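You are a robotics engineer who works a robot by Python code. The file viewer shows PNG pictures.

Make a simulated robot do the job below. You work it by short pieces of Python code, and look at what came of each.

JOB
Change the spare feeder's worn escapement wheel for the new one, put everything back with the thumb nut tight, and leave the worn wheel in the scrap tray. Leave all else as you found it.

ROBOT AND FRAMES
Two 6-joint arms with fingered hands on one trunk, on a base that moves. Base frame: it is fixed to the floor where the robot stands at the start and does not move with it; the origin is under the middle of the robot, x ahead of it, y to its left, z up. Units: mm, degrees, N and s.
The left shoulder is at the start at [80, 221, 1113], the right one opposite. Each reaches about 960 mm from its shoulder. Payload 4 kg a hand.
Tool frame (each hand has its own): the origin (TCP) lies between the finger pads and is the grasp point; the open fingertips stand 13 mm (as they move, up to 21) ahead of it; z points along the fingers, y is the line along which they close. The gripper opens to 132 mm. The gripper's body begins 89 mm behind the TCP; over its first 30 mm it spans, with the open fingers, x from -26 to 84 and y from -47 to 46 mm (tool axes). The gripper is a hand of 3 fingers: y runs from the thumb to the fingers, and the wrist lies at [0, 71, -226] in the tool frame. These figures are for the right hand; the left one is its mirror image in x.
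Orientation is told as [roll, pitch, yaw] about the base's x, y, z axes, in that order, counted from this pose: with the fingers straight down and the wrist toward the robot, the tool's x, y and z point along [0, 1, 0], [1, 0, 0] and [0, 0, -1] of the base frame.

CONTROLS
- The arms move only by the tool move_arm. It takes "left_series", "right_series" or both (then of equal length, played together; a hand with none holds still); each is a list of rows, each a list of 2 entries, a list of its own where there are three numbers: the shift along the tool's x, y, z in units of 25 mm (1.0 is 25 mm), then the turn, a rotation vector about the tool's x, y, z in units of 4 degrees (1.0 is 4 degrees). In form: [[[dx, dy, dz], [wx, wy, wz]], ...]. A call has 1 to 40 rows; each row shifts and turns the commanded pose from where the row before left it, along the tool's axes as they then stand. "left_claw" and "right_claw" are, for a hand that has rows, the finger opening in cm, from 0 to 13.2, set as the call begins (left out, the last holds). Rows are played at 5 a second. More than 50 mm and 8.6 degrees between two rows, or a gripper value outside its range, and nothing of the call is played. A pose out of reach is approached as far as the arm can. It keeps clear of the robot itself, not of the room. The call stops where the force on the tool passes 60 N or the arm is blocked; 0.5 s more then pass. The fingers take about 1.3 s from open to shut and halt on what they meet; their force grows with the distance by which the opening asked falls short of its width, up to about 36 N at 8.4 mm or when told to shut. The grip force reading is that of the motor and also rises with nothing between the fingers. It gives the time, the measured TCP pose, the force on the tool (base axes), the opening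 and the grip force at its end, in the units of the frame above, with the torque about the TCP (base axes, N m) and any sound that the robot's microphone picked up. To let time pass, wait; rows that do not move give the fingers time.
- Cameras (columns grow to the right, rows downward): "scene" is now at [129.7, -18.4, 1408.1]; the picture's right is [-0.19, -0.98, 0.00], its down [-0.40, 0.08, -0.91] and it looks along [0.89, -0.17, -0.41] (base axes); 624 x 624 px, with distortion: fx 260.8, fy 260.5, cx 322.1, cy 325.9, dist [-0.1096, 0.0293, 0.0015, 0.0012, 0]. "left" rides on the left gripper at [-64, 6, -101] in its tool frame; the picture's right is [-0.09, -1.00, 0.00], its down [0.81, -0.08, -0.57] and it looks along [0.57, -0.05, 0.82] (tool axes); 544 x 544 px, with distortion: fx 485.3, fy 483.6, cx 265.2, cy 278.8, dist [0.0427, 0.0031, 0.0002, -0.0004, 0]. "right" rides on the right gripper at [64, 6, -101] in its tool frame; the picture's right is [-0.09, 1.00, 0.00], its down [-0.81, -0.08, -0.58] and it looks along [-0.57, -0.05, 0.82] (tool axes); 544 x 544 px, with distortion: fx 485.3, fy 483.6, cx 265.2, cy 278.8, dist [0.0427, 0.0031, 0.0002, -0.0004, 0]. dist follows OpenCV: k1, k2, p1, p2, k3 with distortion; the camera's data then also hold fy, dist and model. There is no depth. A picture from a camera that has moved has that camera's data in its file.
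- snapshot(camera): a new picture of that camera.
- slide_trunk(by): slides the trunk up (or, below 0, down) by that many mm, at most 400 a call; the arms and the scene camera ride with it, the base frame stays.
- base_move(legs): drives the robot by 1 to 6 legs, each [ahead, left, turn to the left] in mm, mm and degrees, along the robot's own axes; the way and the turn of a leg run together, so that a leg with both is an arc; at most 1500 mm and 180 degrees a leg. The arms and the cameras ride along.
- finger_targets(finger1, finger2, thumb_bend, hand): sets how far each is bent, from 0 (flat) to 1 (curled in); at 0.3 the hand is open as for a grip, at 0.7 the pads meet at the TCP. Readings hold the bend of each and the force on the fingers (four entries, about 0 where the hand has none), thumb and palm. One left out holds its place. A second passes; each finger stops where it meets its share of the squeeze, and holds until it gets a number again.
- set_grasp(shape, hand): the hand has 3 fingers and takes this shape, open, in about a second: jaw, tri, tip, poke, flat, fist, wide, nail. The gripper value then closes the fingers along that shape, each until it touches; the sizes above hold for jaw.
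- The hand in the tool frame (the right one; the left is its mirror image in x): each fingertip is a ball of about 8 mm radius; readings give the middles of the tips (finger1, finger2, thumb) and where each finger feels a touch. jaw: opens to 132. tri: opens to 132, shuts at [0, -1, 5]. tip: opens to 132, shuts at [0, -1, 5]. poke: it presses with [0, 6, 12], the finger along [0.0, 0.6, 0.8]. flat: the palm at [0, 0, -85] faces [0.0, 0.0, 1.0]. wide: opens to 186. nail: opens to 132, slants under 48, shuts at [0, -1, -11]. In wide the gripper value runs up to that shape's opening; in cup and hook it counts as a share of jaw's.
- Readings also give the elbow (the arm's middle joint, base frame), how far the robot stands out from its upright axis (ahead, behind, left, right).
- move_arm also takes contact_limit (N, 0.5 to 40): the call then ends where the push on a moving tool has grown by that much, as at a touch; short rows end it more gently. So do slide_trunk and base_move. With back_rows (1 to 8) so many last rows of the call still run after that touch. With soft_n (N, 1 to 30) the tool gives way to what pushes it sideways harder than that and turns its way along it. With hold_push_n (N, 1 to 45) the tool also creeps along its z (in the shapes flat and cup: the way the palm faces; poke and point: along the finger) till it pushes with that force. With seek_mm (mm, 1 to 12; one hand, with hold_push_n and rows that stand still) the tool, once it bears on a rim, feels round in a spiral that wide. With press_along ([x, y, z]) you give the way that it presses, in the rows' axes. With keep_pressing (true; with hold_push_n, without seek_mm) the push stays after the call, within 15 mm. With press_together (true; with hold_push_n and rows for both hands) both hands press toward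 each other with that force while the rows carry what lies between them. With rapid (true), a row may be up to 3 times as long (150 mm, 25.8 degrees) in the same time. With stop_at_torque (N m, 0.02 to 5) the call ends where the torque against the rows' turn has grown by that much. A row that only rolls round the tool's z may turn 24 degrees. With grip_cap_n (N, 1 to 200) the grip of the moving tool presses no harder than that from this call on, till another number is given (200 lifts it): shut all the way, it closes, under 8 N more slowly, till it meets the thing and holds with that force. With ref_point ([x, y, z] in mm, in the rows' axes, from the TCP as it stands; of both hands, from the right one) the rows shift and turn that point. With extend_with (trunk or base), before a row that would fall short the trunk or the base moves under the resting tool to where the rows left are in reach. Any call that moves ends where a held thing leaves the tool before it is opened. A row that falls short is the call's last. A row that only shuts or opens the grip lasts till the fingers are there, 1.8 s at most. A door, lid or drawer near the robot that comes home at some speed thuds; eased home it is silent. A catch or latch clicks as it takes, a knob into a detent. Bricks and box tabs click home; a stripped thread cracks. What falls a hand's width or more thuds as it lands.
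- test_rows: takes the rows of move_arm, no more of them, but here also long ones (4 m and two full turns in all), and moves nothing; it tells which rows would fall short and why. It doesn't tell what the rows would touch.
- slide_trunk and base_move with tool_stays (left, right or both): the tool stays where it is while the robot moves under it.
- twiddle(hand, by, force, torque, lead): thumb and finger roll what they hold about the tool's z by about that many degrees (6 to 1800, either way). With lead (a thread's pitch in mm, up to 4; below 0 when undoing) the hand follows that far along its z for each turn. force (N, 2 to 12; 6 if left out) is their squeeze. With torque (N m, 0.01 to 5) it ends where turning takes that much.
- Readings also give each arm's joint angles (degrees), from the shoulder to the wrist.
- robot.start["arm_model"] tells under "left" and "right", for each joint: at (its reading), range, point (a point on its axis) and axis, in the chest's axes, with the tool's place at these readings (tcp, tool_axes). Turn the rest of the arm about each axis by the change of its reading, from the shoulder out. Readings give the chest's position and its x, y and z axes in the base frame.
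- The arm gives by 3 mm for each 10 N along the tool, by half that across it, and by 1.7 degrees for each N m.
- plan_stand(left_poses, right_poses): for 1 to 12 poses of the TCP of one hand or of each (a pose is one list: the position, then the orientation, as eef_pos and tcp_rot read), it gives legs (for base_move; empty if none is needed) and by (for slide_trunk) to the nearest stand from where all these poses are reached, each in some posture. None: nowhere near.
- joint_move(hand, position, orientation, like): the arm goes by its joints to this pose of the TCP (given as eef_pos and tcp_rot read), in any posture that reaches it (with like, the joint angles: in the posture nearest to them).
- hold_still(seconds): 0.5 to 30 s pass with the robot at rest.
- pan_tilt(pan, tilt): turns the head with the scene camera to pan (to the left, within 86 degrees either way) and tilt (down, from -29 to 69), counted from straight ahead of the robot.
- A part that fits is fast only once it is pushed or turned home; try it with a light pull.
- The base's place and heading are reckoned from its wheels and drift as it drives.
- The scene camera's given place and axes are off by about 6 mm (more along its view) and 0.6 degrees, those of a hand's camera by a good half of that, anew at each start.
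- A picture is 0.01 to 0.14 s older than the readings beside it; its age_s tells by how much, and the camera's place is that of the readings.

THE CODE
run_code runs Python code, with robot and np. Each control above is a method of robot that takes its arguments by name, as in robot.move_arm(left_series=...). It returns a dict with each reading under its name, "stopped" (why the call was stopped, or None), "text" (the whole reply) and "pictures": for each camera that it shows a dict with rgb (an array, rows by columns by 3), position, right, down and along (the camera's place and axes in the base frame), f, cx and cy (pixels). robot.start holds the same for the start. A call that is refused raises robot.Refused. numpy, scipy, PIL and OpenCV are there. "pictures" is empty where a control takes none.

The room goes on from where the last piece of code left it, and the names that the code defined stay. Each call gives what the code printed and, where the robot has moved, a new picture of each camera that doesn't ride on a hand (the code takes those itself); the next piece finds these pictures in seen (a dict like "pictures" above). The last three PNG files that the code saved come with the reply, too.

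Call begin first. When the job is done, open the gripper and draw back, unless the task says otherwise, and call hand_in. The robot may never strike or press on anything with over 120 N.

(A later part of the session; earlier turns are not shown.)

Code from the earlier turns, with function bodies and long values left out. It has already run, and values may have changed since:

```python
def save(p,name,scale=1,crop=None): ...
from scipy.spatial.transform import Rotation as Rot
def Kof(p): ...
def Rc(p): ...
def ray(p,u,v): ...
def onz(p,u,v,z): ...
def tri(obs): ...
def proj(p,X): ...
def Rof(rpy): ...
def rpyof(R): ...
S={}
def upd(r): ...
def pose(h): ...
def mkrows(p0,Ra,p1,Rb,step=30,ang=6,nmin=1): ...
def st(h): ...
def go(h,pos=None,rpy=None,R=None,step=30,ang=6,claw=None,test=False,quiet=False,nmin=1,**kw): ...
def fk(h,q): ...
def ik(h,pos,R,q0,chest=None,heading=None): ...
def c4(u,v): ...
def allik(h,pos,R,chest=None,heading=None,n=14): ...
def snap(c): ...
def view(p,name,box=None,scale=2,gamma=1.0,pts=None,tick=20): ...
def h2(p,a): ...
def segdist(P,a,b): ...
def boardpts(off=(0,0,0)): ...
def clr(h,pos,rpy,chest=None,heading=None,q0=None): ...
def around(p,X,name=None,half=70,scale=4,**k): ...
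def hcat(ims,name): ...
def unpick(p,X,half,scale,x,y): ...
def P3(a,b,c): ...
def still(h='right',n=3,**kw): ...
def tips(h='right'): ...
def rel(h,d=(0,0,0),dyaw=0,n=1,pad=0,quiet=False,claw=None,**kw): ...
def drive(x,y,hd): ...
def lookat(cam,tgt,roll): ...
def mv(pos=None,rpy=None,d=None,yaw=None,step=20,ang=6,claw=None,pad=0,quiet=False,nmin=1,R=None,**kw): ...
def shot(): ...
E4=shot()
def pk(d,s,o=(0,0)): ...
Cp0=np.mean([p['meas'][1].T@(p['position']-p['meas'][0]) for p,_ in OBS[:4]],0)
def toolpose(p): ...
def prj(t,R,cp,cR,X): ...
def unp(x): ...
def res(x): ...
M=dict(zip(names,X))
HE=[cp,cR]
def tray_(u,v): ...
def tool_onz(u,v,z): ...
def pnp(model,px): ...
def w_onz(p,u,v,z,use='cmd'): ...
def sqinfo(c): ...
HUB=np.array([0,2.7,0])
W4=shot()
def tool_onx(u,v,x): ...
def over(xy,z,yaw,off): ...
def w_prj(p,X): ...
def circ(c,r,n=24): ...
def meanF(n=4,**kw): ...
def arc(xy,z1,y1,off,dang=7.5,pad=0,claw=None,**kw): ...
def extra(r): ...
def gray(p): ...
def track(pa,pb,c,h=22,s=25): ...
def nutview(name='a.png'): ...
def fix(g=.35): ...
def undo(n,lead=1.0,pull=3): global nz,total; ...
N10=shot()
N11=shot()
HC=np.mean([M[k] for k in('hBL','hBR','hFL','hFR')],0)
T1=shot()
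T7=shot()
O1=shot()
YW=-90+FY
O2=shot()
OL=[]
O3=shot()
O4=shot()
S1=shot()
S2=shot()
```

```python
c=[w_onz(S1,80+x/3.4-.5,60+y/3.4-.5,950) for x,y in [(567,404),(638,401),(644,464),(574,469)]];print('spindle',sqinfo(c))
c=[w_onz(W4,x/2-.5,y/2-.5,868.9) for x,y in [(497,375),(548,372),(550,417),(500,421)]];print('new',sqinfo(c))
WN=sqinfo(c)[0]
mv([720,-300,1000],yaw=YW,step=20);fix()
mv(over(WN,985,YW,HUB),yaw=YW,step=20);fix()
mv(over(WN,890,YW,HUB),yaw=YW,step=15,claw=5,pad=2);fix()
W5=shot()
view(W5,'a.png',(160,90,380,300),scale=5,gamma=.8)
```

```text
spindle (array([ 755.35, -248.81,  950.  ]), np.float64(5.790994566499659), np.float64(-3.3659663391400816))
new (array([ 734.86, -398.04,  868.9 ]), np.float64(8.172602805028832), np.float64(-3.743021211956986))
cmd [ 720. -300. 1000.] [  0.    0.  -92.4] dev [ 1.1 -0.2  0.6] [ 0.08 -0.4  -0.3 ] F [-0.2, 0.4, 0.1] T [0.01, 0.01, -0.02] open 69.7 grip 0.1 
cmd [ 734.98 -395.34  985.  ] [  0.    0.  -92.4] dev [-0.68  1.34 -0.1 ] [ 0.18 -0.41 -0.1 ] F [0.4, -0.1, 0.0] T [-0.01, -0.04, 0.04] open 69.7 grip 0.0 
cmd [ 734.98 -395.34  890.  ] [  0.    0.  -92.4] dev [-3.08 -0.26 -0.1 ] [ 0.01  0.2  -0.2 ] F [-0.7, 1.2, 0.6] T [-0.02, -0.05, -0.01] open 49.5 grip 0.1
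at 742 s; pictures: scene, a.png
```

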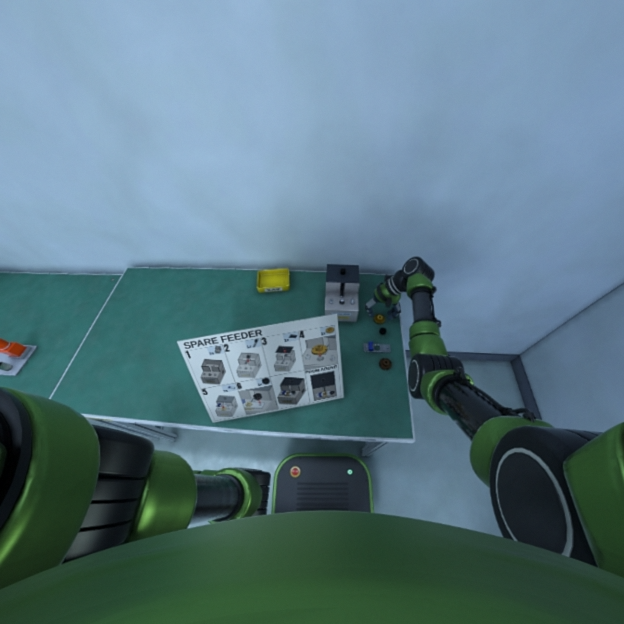

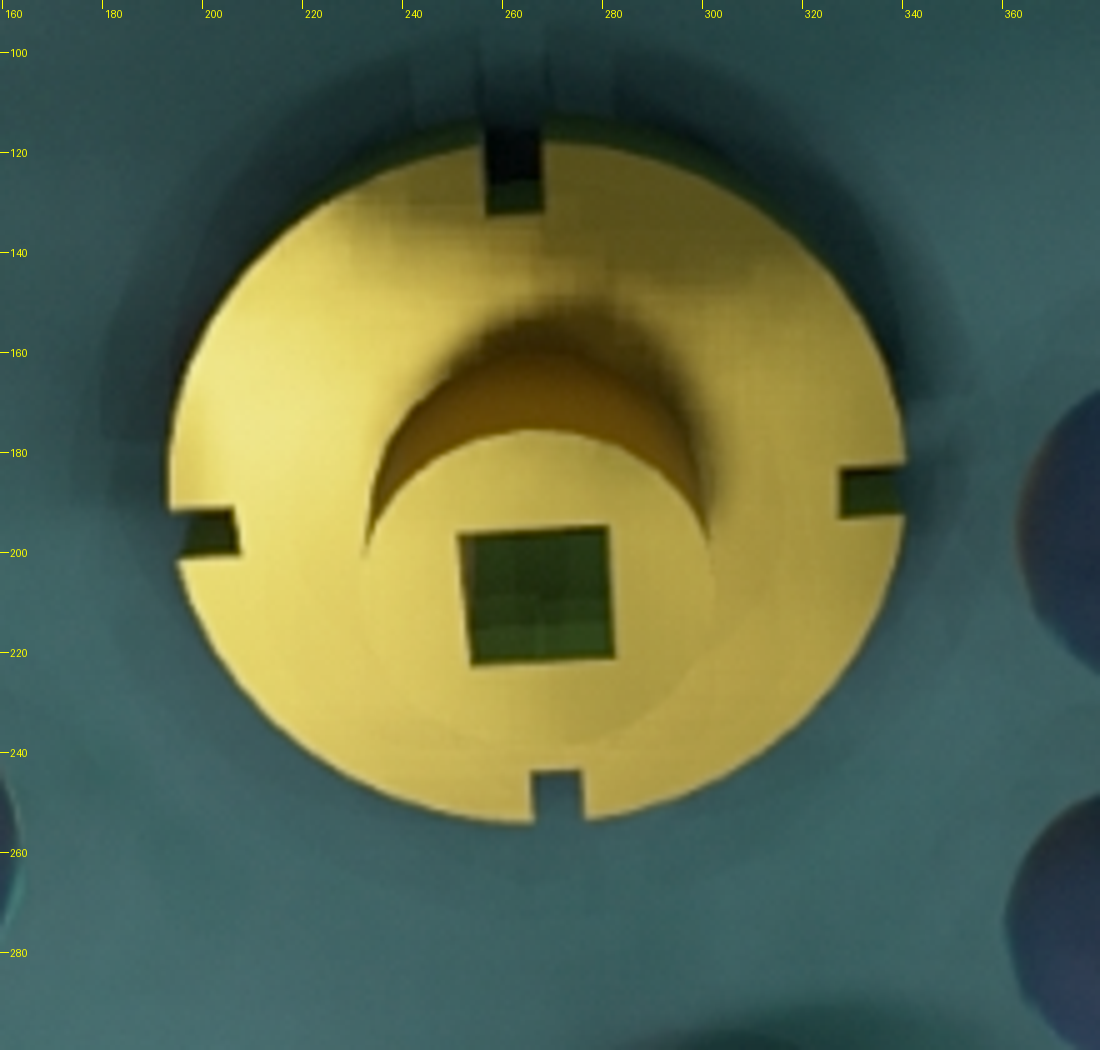

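```python
def notchhead(p,o,s,z,T,B,L,R_):
    f=lambda q:w_onz(p,o[0]+q[0]/s-.5,o[1]+q[1]/s-.5,z)
    T,B,L,R_=map(f,(T,B,L,R_));a=T-B;b=L-R_
    return (T+B+L+R_)/4,np.degrees(np.arctan2(a[1],a[0])),np.degrees(np.arctan2(b[1],b[0]))-90,np.linalg.norm(a),np.linalg.norm(b)
nw=notchhead(W5,(160,90),5,857.9,(514.5,214),(556.5,770),(237.5,531),(839,493));print('new',nw)
print('worn',notchhead(O1,(80,60),3.4,939.9,(584,176),(630.5,565),(404,404.5),(814.5,365.5)))
c=[w_onz(W5,160+x/5-.5,90+y/5-.5,868.9) for x,y in [(457,534),(609,525),(616,657),(471,666)]];print('new',sqinfo(c))
WN=sqinfo(c)[0]; yn=-90+(nw[1]+nw[2])/2
mv(over(WN,879,yn,HUB),yaw=yn,step=4,claw=2.5,pad=5);fix()
mv(over(WN,865,yn,HUB),yaw=yn,step=.6,contact_limit=2.5)
print(tips(),S['right_finger forces'])
W6=shot()
mv(d=(0,0,.3),quiet=True)
still(n=10,right_claw=0,grip_cap_n=14); print(S['right_opening'],S['right_fingertips'],S['right_finger forces'],S['right_mean force'],S['right_eef_pos'])
W7=shot()
mv(d=(0,0,25),step=4,pad=2);fix();print(S['right_opening'],S['right_fingertips'],S['right_finger forces'])
W8=shot()
hcat([view(p,None,(170,120,370,320),scale=3,gamma=.8) for p in (W6,W7,W8)],'a.png')
```

```text
new (array([ 735.39, -396.98,  857.9 ]), np.float64(-3.5842094025113385), np.float64(-3.7459718040586694), np.float64(36.08023111784091), np.float64(36.122489961812185))
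worn (array([ 755.12, -248.7 ,  939.9 ]), np.float64(-1.6928864009181794), np.float64(-1.9229309139608404), np.float64(36.07785501489418), np.float64(36.189597730148556))
new (array([ 735.33, -397.02,  868.9 ]), np.float64(8.32417169453089), np.float64(-3.633458190382525))
cmd [ 735.5  -394.32  879.  ] [  0.     0.   -93.67] dev [ 1.3  -1.08  0.9 ] [ 0.03  0.4  -0.03] F [-0.1, 1.1, 1.1] T [-0.01, 0.0, -0.02] open 24.1 grip 0.1 
cmd [ 735.67 -394.46  870.25] [ -0.04   0.   -93.67] dev [ 0.73 -0.84 -0.05] [ 0.02  0.36 -0.03] F [0.4, 0.2, 0.8] T [0.0, 0.02, 0.01] open 24.1 grip 0.1 STOP stopped in row 17 (right hand): the force on the tool changed by as mu
[[ 747.07 -415.63  865.02]
 [ 723.49 -414.61  865.58]
 [ 738.32 -374.48  866.2 ]] [0.2, 0.0, 0.0, 0.0, 0.0, 0.0]
12.1 [[12.3, 11.3, 4.7], [-12.4, 14.7, 5.2], [0.1, -12.9, 3.7]] [4.8, 7.0, 0.0, 0.1, 11.3, 0.0] [0.09, 0.04, 0.14] [736.3, -395.1, 870.4]
cmd [ 735.67 -394.46  895.55] [ -0.04   0.   -93.67] dev [ 0.63 -0.74  1.95] [ 0.02  0.36 -0.03] F [-0.6, 0.7, -1.6] T [0.0, -0.02, 0.03] open 12.6 grip 13.8 
12.6 [[12.3, 11.3, 4.7], [-12.4, 14.7, 5.2], [0.3, -12.7, 2.8]] [5.8, 8.2, 0.1, 0.0, 13.0, 0.0]
at 753 s; pictures: scene, a.png
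```

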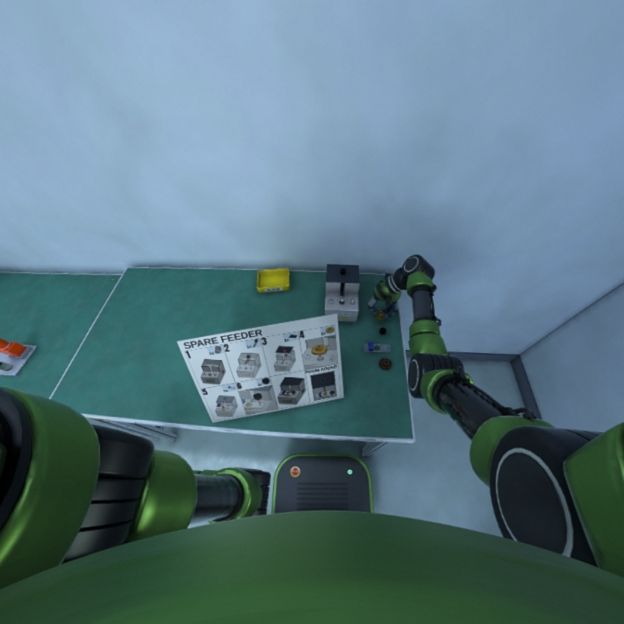

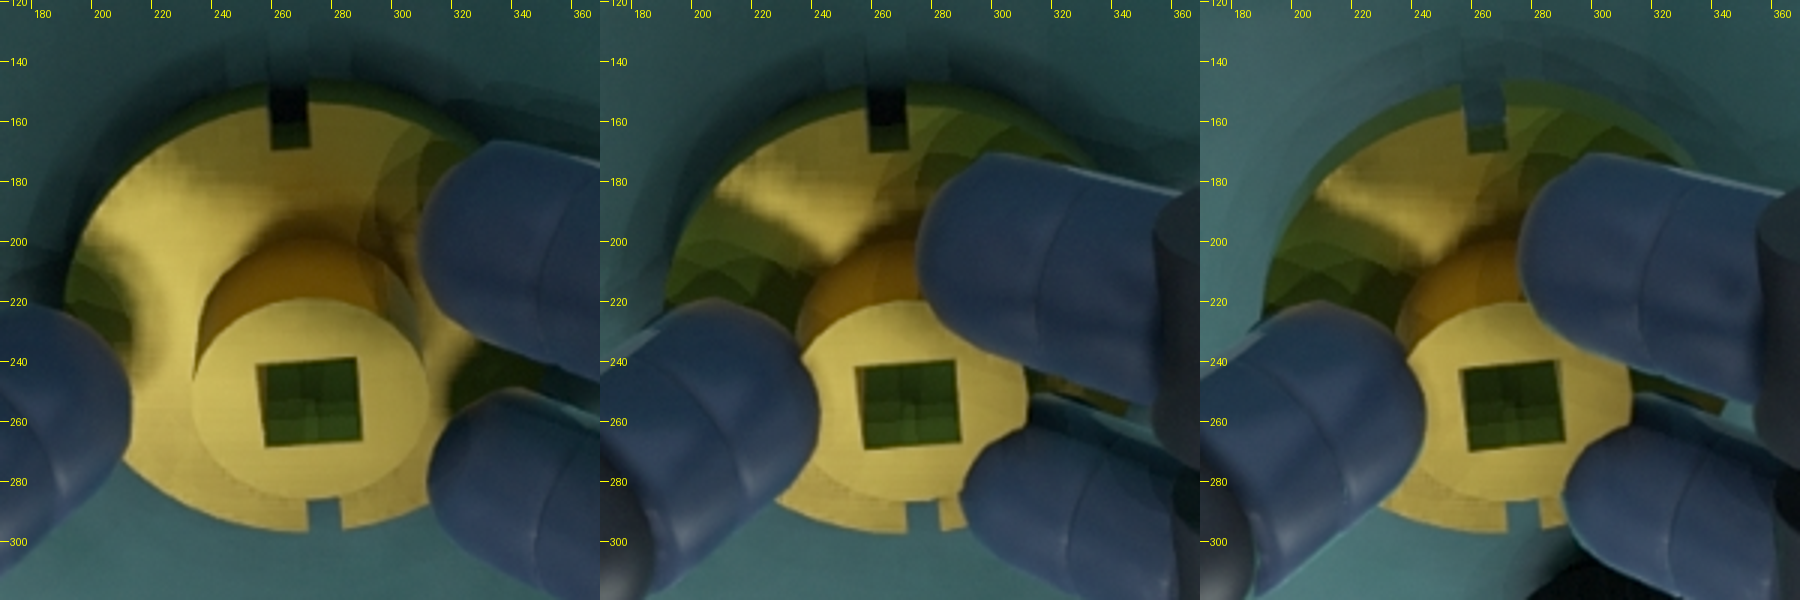

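```python
mv(over(WN,1000,YW,HUB),yaw=YW,step=15);fix()
mv(over(HC,1000,YW,HUB),yaw=YW,step=15);fix()
mv(over(HC,980,YW,HUB),yaw=YW,step=7,pad=2);fix()
W9=shot()
view(W9,'a.png',(180,135,360,310),scale=6.5,gamma=.7,tick=10)
view(W9,'b.png',(80,40,470,320),scale=3.2,gamma=.7)
```

```text
cmd [ 735.44 -394.32 1000.  ] [  0.    0.  -92.4] dev [-0.84  1.92 -1.  ] [-0.  -0.1  0.1] F [-0.1, 0.4, -0.9] T [-0.03, 0.0, 0.01] open 12.4 grip 13.9 
cmd [ 754.93 -246.37 1000.  ] [  0.    0.  -92.4] dev [-0.03  0.17 -1.1 ] [-0.1  0.   0.1] F [0.2, -0.1, -0.4] T [0.01, 0.0, 0.0] open 12.4 grip 14.0 
cmd [ 754.93 -246.37  980.  ] [  0.    0.  -92.4] dev [ 1.27 -0.13 -0.1 ] [0.  0.  0.1] F [-0.3, -0.3, -1.6] T [0.01, 0.04, 0.01] open 12.4 grip 14.0
at 758 s; pictures: scene, a.png, b.png
```

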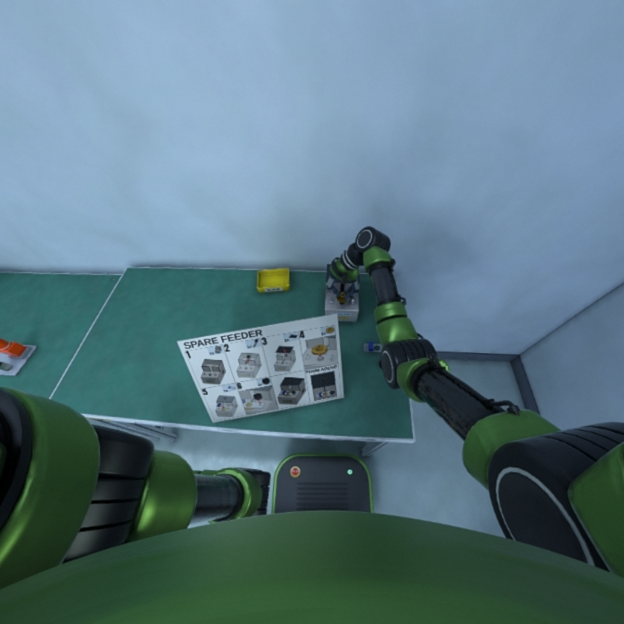

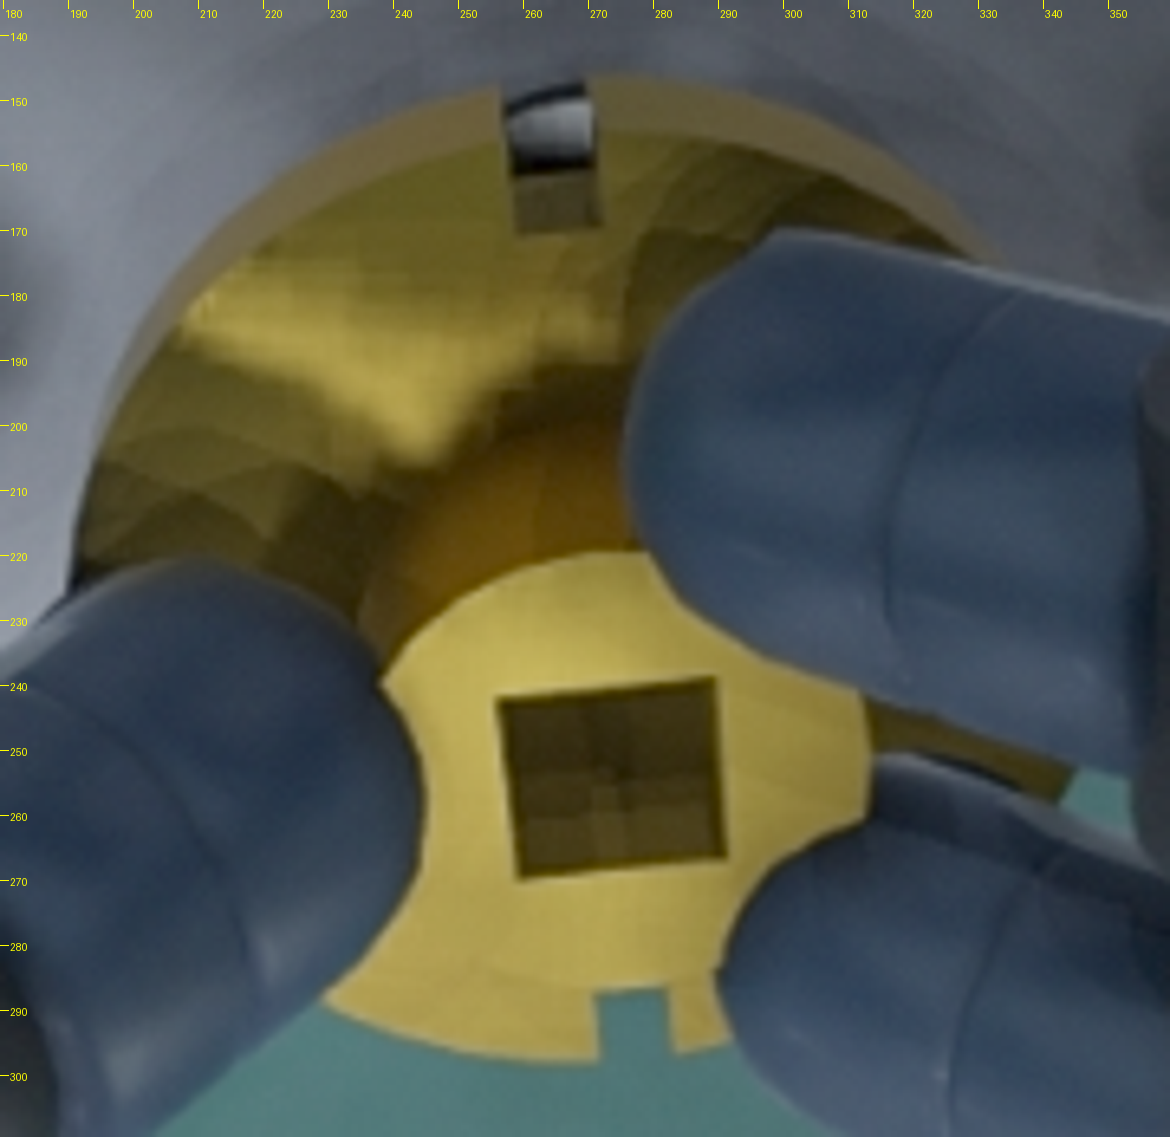

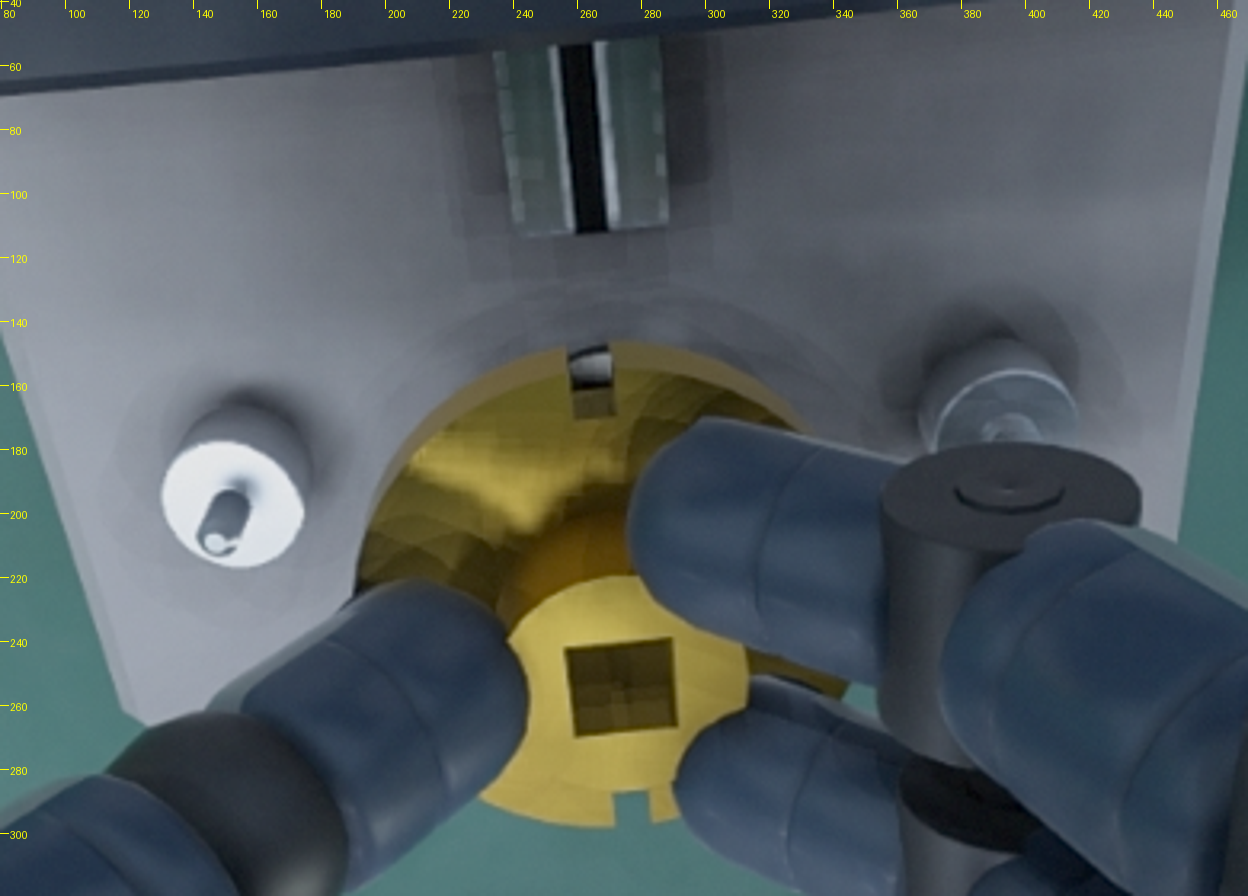

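```python
mod=[(4.16,-4.16,0),(4.16,4.16,0),(-4.16,4.16,0),(-4.16,-4.16,0),(18.05,-1.75,11),(18.05,1.75,11),(-21.93,-1.75,11),(-21.93,1.75,11),(21.93,-1.75,16),(21.93,1.75,16)]
px=[(180+x/6.5-.5,135+y/6.5-.5) for x,y in [(496,698),(717,676),(728,857),(517,881),(517,237),(602,231),(600,1062),(674,1055),(501,86),(586,77)]]
tw,Rw=pnp(mod,px);print(tw,np.degrees(Rot.from_matrix(Rw).as_rotvec()))
print(prj(np.zeros(3),np.eye(3),HE[0],HE[1],np.array(mod)@Rw.T+tw)-px)
print('bottom',tw+Rw@[0,0,16])
# pin tip and rail end in S1, relative to spindle
def cw(p,o,s,q,z): return w_onz(p,o[0]+q[0]/s-.5,o[1]+q[1]/s-.5,z)
def tri_c(obs):
    A=np.zeros((3,3));b=np.zeros(3);rs=[]
    for p,o,s,q in obs:
        t,R=p['cmd'];t=(2*t+p['meas'][0]+(p['position']-R@Cp0))/4
        oo,d=tray_(o[0]+q[0]/s-.5,o[1]+q[1]/s-.5);oo=t+R@oo;d=R@d;d/=np.linalg.norm(d);Mx=np.eye(3)-np.outer(d,d);A+=Mx;b+=Mx@oo;rs.append((oo,Mx))
    x=np.linalg.solve(A,b);return x,[round(float(np.linalg.norm(Mx@(x-oo))),2) for oo,Mx in rs]
print('pin',tri_c([(S1,(80,60),3.4,(158,470)),(O2,(80,80),3.4,(149,601)),(O3,(100,0),2,(127,358)),(W9,(80,40),3.2,(214,543)),(E4,(60,0),3,(674,319))]))
print('stud',tri_c([(S1,(80,60),3.4,(1070,418)),(O1,(80,60),3.4,(1074,405)),(N11,(60,20),2.2,(1299-836,317)),(T1,(120,80),3,(1037,314)),(N10,(60,20),2.2,(469,338))]))
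for z in (946,948,950):
    print(z,cw(S1,(80,60),3.4,(158,470),z),cw(W9,(80,40),3.2,(214,543),z))
```

```text
[-1.28  2.95  1.02] [2.84 0.15 0.14]
[[ 0.13  0.19]
 [-0.22  0.14]
 [ 0.03  0.24]
 [ 0.14 -0.17]
 [-0.54 -0.39]
 [ 0.44 -0.92]
 [-0.23 -0.01]
 [ 0.17 -0.12]
 [-0.34  0.55]
 [ 0.43  0.49]]
bottom [-1.23  2.16 17.  ]
pin (array([ 756.44, -210.98,  948.21]), [0.24, 0.34, 0.29, 0.42, 0.11])
stud (array([ 753.11, -286.76,  951.74]), [0.15, 0.47, 0.44, 0.58, 1.08])
946 [ 755.3  -209.74  946.  ] [ 755.14 -210.02  946.  ]
948 [ 756.17 -210.49  948.  ] [ 756.07 -210.69  948.  ]
950 [ 757.03 -211.24  950.  ] [ 757.   -211.36  950.  ]
at 758 s; pictures: none, as the robot has not moved
```

```python
RW=Rof([0,0,-92.3])@Rw.T
SP=np.array([754.8,-249.0]); PIN=np.array([756.44,-210.98,948.2]); STUD=np.array([753.11,-286.9,951.7])
bot=tw+Rw@[0,0,16]
def wpos(zb): return np.r_[SP,zb]-RW@bot
mv(wpos(957),R=RW,step=3);fix()
mv(wpos(952.5),R=RW,step=1.5,pad=2);fix(.2)
W10=shot()
view(W10,'a.png',(80,60,400,320),scale=4,gamma=.7,pts=w_prj(W10,[PIN,STUD]))
print(w_prj(W10,[PIN]))
```

```text
cmd [ 756.19 -246.05  973.87] [ -0.15  -2.84 -92.16] dev [ 0.71 -0.05  0.33] [-0.16  0.06 -0.34] F [0.3, -0.3, -0.8] T [0.01, 0.04, 0.04] open 12.4 grip 13.7 
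cmd [ 756.19 -246.05  969.37] [ -0.15  -2.84 -92.16] dev [ 0.21 -0.35  0.33] [-0.16  0.06 -0.34] F [0.0, 0.0, -0.8] T [-0.02, 0.0, -0.02] open 12.8 grip 14.4 
[[136.39 230.19]]
at 761 s; pictures: scene, a.png
```

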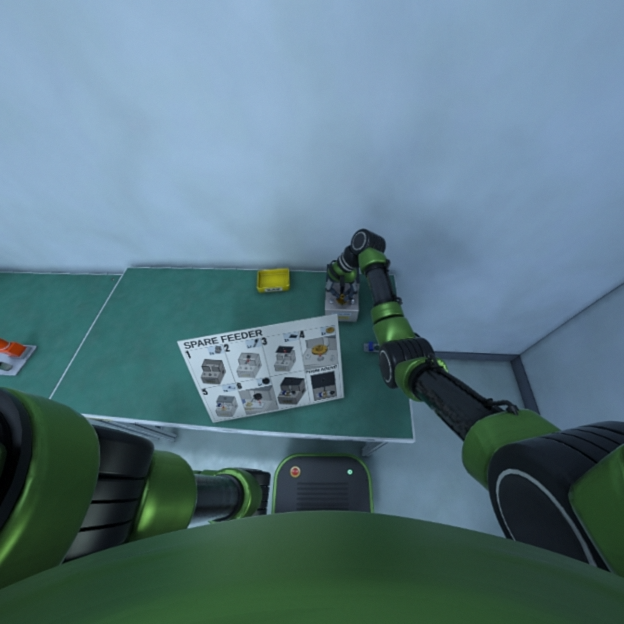

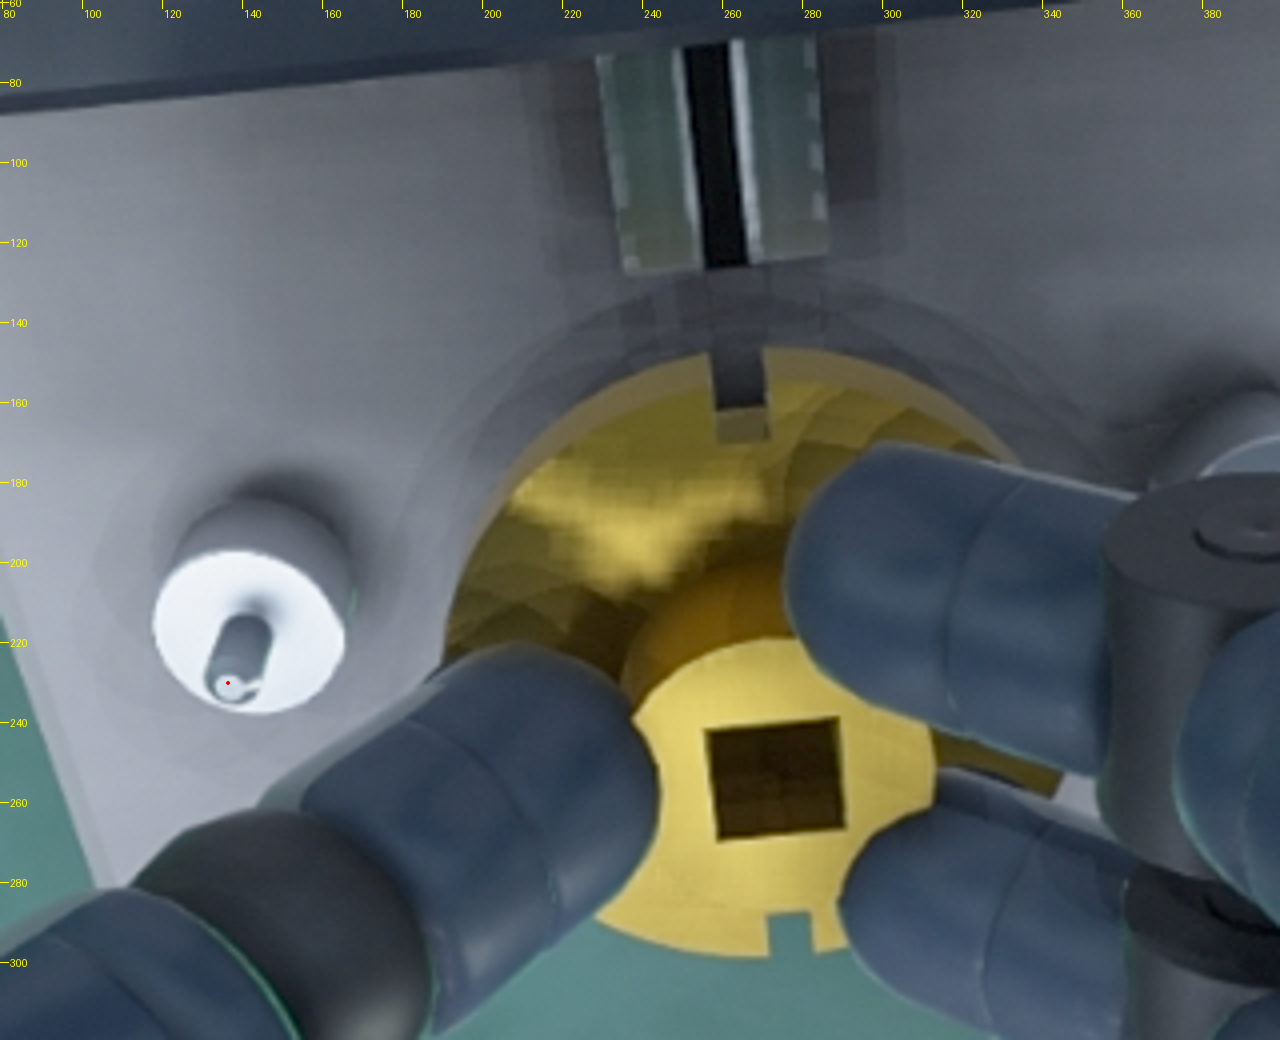

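```python
ims=[]
for zb in (946,941,936):
    r=mv(wpos(zb),R=RW,step=.6,contact_limit=3.5); print(meanF(3))
    ims.append(shot())
    if r['stopped']:break
hcat([view(p,None,(90,90,390,320),scale=2,gamma=.7,pts=w_prj(p,[PIN])) for p in ims],'a.png')
```

```text
cmd [ 756.19 -246.05  962.87] [ -0.15  -2.84 -92.16] dev [-0.09  0.35 -0.57] [-0.16  0.06 -0.34] F [0.3, -0.1, -0.9] T [-0.02, 0.02, -0.01] open 12.8 grip 13.8 
[ 0.15 -0.88 -0.74]
cmd [ 756.19 -246.05  957.87] [ -0.15  -2.84 -92.16] dev [ 0.71 -0.45 -0.77] [-0.16  0.06 -0.34] F [0.7, -0.8, -0.9] T [0.0, 0.0, 0.0] open 12.9 grip 13.9 
[ 0.02 -0.43 -1.  ]
cmd [ 756.19 -246.05  952.87] [ -0.15  -2.84 -92.16] dev [-0.19 -0.95  0.23] [-0.16  0.06 -0.34] F [0.5, -0.4, -1.6] T [0.06, -0.02, 0.0] open 12.9 grip 14.0 
[ 0.19  0.47 -0.99]
at 770 s; pictures: scene, a.png
```

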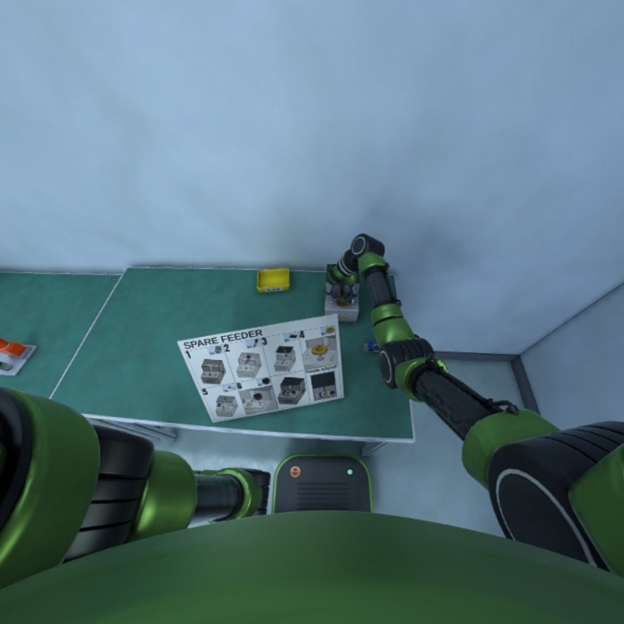

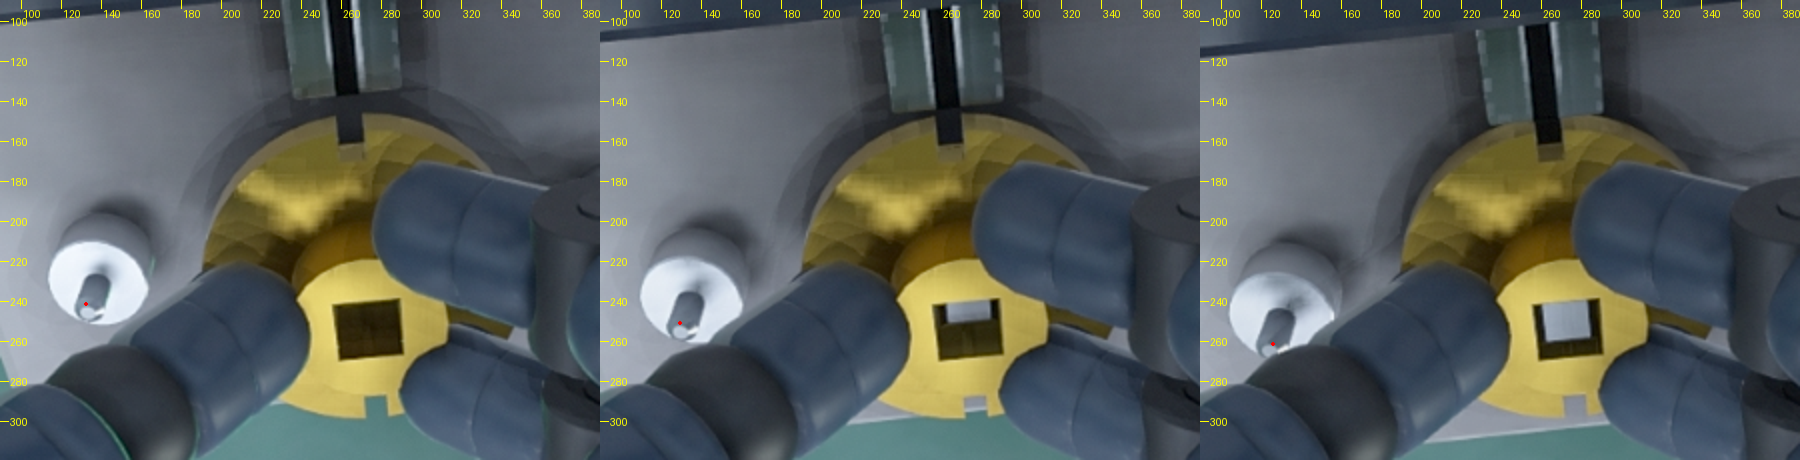

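```python
r=mv(d=(0,0,-5),step=.5,contact_limit=5); print(meanF(3))
still(n=7,right_claw=2.6)
mv(d=(0,0,14),step=4);fix()
mv(np.r_[HC[:2]+[-6,0],975],yaw=YW,step=5,claw=7,pad=6);fix()
W11=shot()
hcat([view(p,None,(100,70,420,270),scale=2.8,gamma=.7,pts=w_prj(p,[M[k] for k in('hBL','hBR','hFL','hFR')]+[PIN,STUD])) for p in (O1,W11)],'a.png')
```

```text
cmd [ 756.19 -246.05  952.87] [ -0.15  -2.84 -92.16] dev [ 0.01 -1.05  0.13] [-0.06 -0.15 -0.23] F [-0.4, 0.7, 0.0] T [0.0, -0.01, 0.02] open 12.9 grip 14.0 STOP stopped in row 7 (right hand): the force on the tool changed by as muc
[0.05 0.8  0.02]
cmd [ 756.19 -246.05  966.87] [ -0.15  -2.84 -92.16] dev [ 0.81 -0.75 -2.47] [-0.16 -0.04 -0.14] F [0.0, -0.1, -0.6] T [0.01, 0.01, -0.03] open 26.9 grip 0.1 
cmd [ 748.82 -249.06  975.  ] [  0.    0.  -92.4] dev [-0.42 -0.44  0.3 ] [0. 0. 0.] F [-0.9, 0.3, 0.4] T [-0.01, -0.01, -0.02] open 68.8 grip 0.1
at 778 s; pictures: scene, a.png
```

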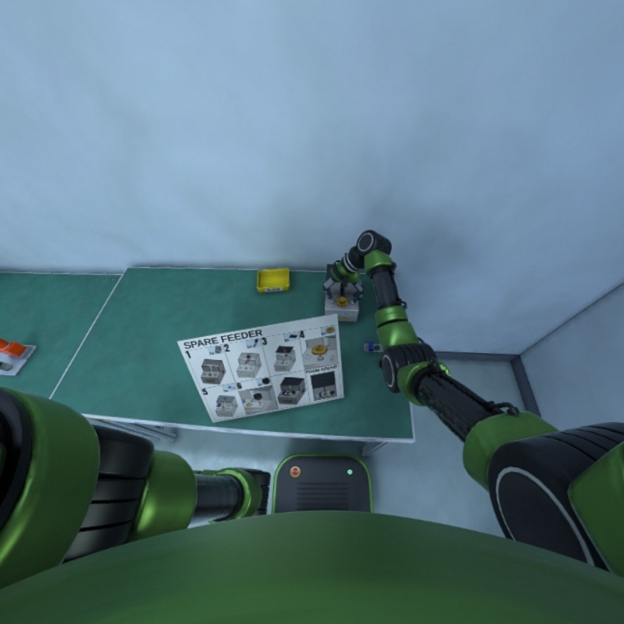

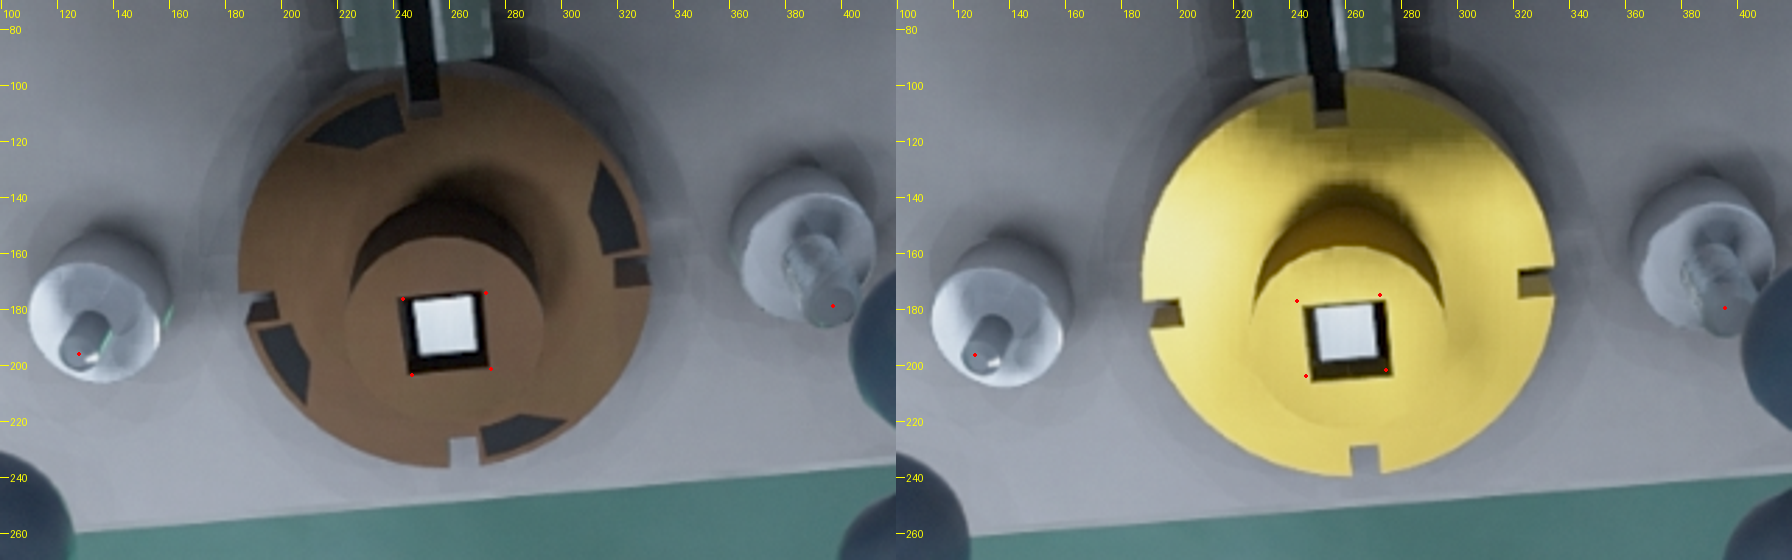

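```python
zt=856.0
P7={k:cw(T7,(100,40),3,v,zt) for k,v in dict(BL=(230,252),BR=(1102,157),FL=(279,510),pin=(339,380),stud=(995,309),hl=(570,349),hr=(764,335),ht=(678,248),hb=(655,438)).items()}
P7.update({k:cw(T7,(100,40),3,v,zt+16.2) for k,v in dict(tBL=(383,289),tBR=(535,274),tFL=(416,551),tFR=(555,538),tMR=(473,423),tML=(402,429)).items()})
pc=(P7['pin']+P7['stud'])/2;uy=P7['pin']-P7['stud'];print(np.linalg.norm(uy));uy/=np.linalg.norm(uy);ux=np.cross(uy,[0,0,1]);py=np.degrees(np.arctan2(ux[1],ux[0]));print(pc,py)
for k,v in P7.items(): print(k,np.array([(v-pc)@ux,-(v-pc)@uy]))
RT2=Rof([0,0,-90+py])@Rot.from_euler('x',-3,degrees=True).as_matrix()
TAB2=pc+23.1*uy
mv(d=(0,0,25));mv([680,-330,1000],step=20,claw=1.9);fix()
mv(np.r_[TAB2[:2],950],R=RT2,step=20);fix()
mv(np.r_[TAB2[:2],888],R=RT2,step=12,pad=2);fix()
T8=shot()
view(T8,'a.png',(120,80,544,360),scale=3,gamma=.8,pts=w_prj(T8,list(P7.values())))
```

```text
76.78130070157104
[ 611.  -375.3  856. ] -2.5961856938038994
BL [ 15.94 -48.05]
BR [15.79 48.21]
FL [-15.85 -48.29]
pin [  0.   -38.39]
stud [ 0.   38.39]
hl [  0.81 -11.13]
hr [-0.04 11.58]
ht [11.16  1.69]
hb [-11.5  -1.5]
tBL [ 15.36 -30.9 ]
tBR [ 15.25 -15.33]
tFL [-14.91 -31.25]
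tFR [-15.1  -15.32]
tMR [ -0.13 -23.23]
tML [  0.03 -30.93]
cmd [ 748.67 -249.22 1000.11] [  0.    0.  -92.4] dev [-0.27 -0.68 -0.11] [-0.  -0.1  0. ] F [0.2, 0.4, -0.4] T [-0.03, 0.03, 0.03] open 68.8 grip 0.0 
cmd [ 680. -330. 1000.] [  0.    0.  -92.4] dev [-0.1 -1.2 -0.9] [ 0.1 -0.1 -0. ] F [-0.3, 0.5, -0.2] T [0.03, 0.01, 0.01] open 20.4 grip 0.0 
cmd [ 612.04 -352.22  950.  ] [  0.   -3.  -92.6] dev [ 0.66 -0.48 -1.  ] [-0.21 -0.19 -0.19] F [-0.6, 0.6, -0.7] T [0.0, -0.01, -0.03] open 18.5 grip 0.1 
cmd [ 612.04 -352.22  888.  ] [  0.   -3.  -92.6] dev [-0.04  1.02 -0.5 ] [-0.2  -0.09  0.1 ] F [0.0, 0.3, 0.4] T [-0.03, -0.01, 0.02] open 18.5 grip 0.0
at 784 s; pictures: scene, a.png
```

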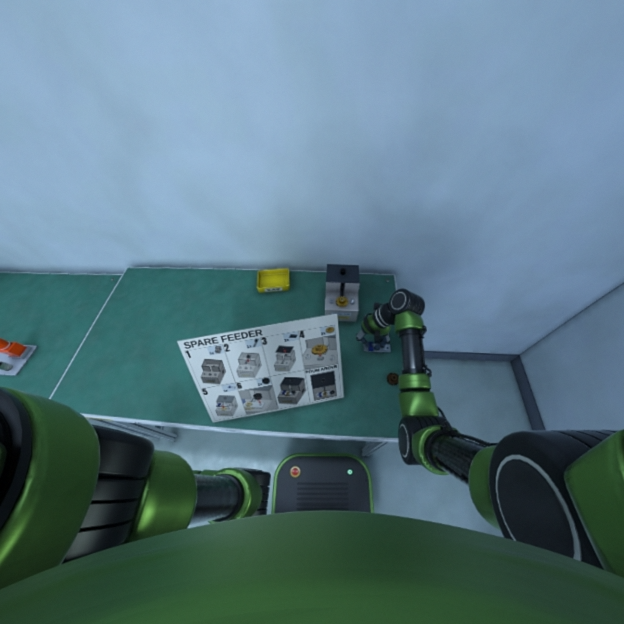

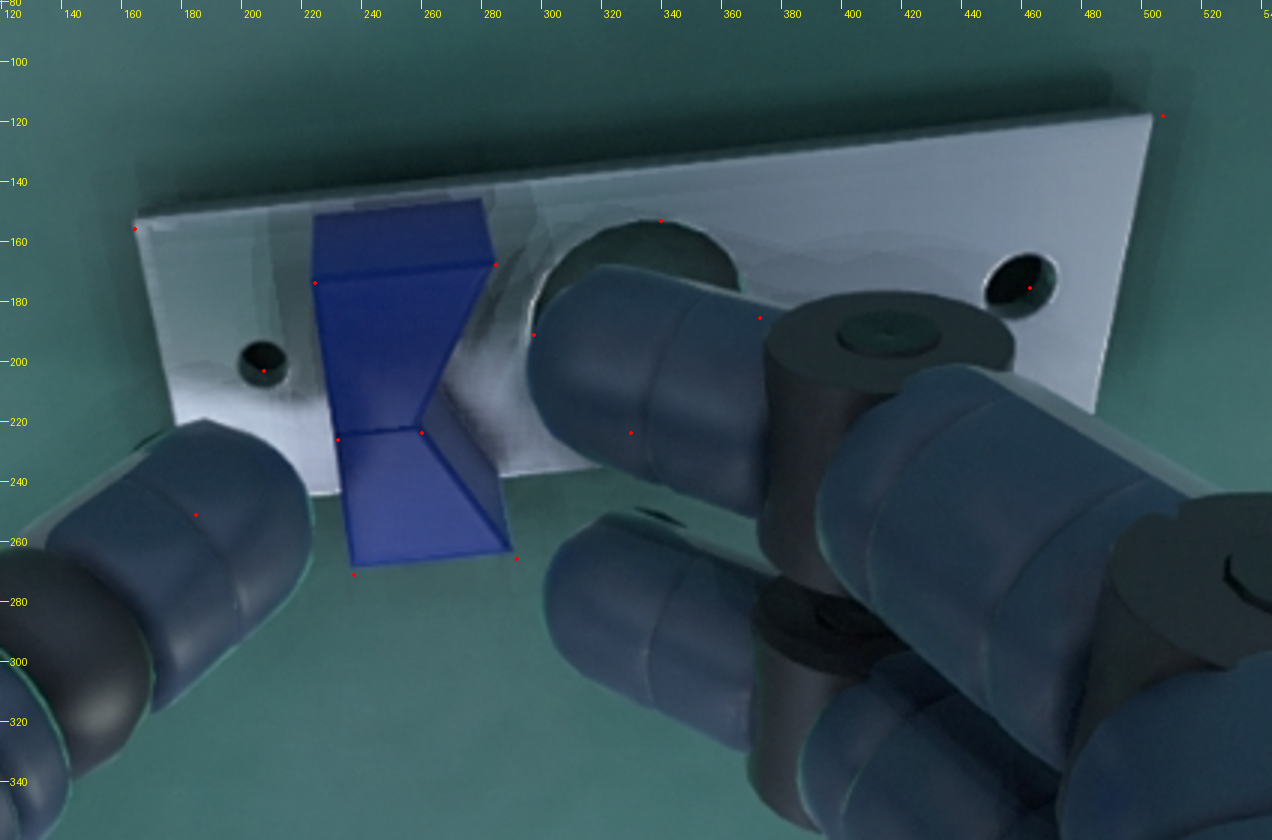

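```python
H4=snap('scene')
view(H4,'a.png',(310,260,450,420),scale=7,gamma=.8,pts=proj(H4,[[548,-398,860],[675,-402,865],[611,-375,856]]))
print(onz(H4,393,379,860),onz(H4,385.5,364,860))
view(T8,'b.png',scale=2,gamma=.8,tick=50,pts=w_prj(T8,[[548,-398,860]]))
```

```text
[ 492.93 -419.19  860.  ] [ 547.74 -400.26  860.  ]
at 784 s; pictures: a.png, b.png
```

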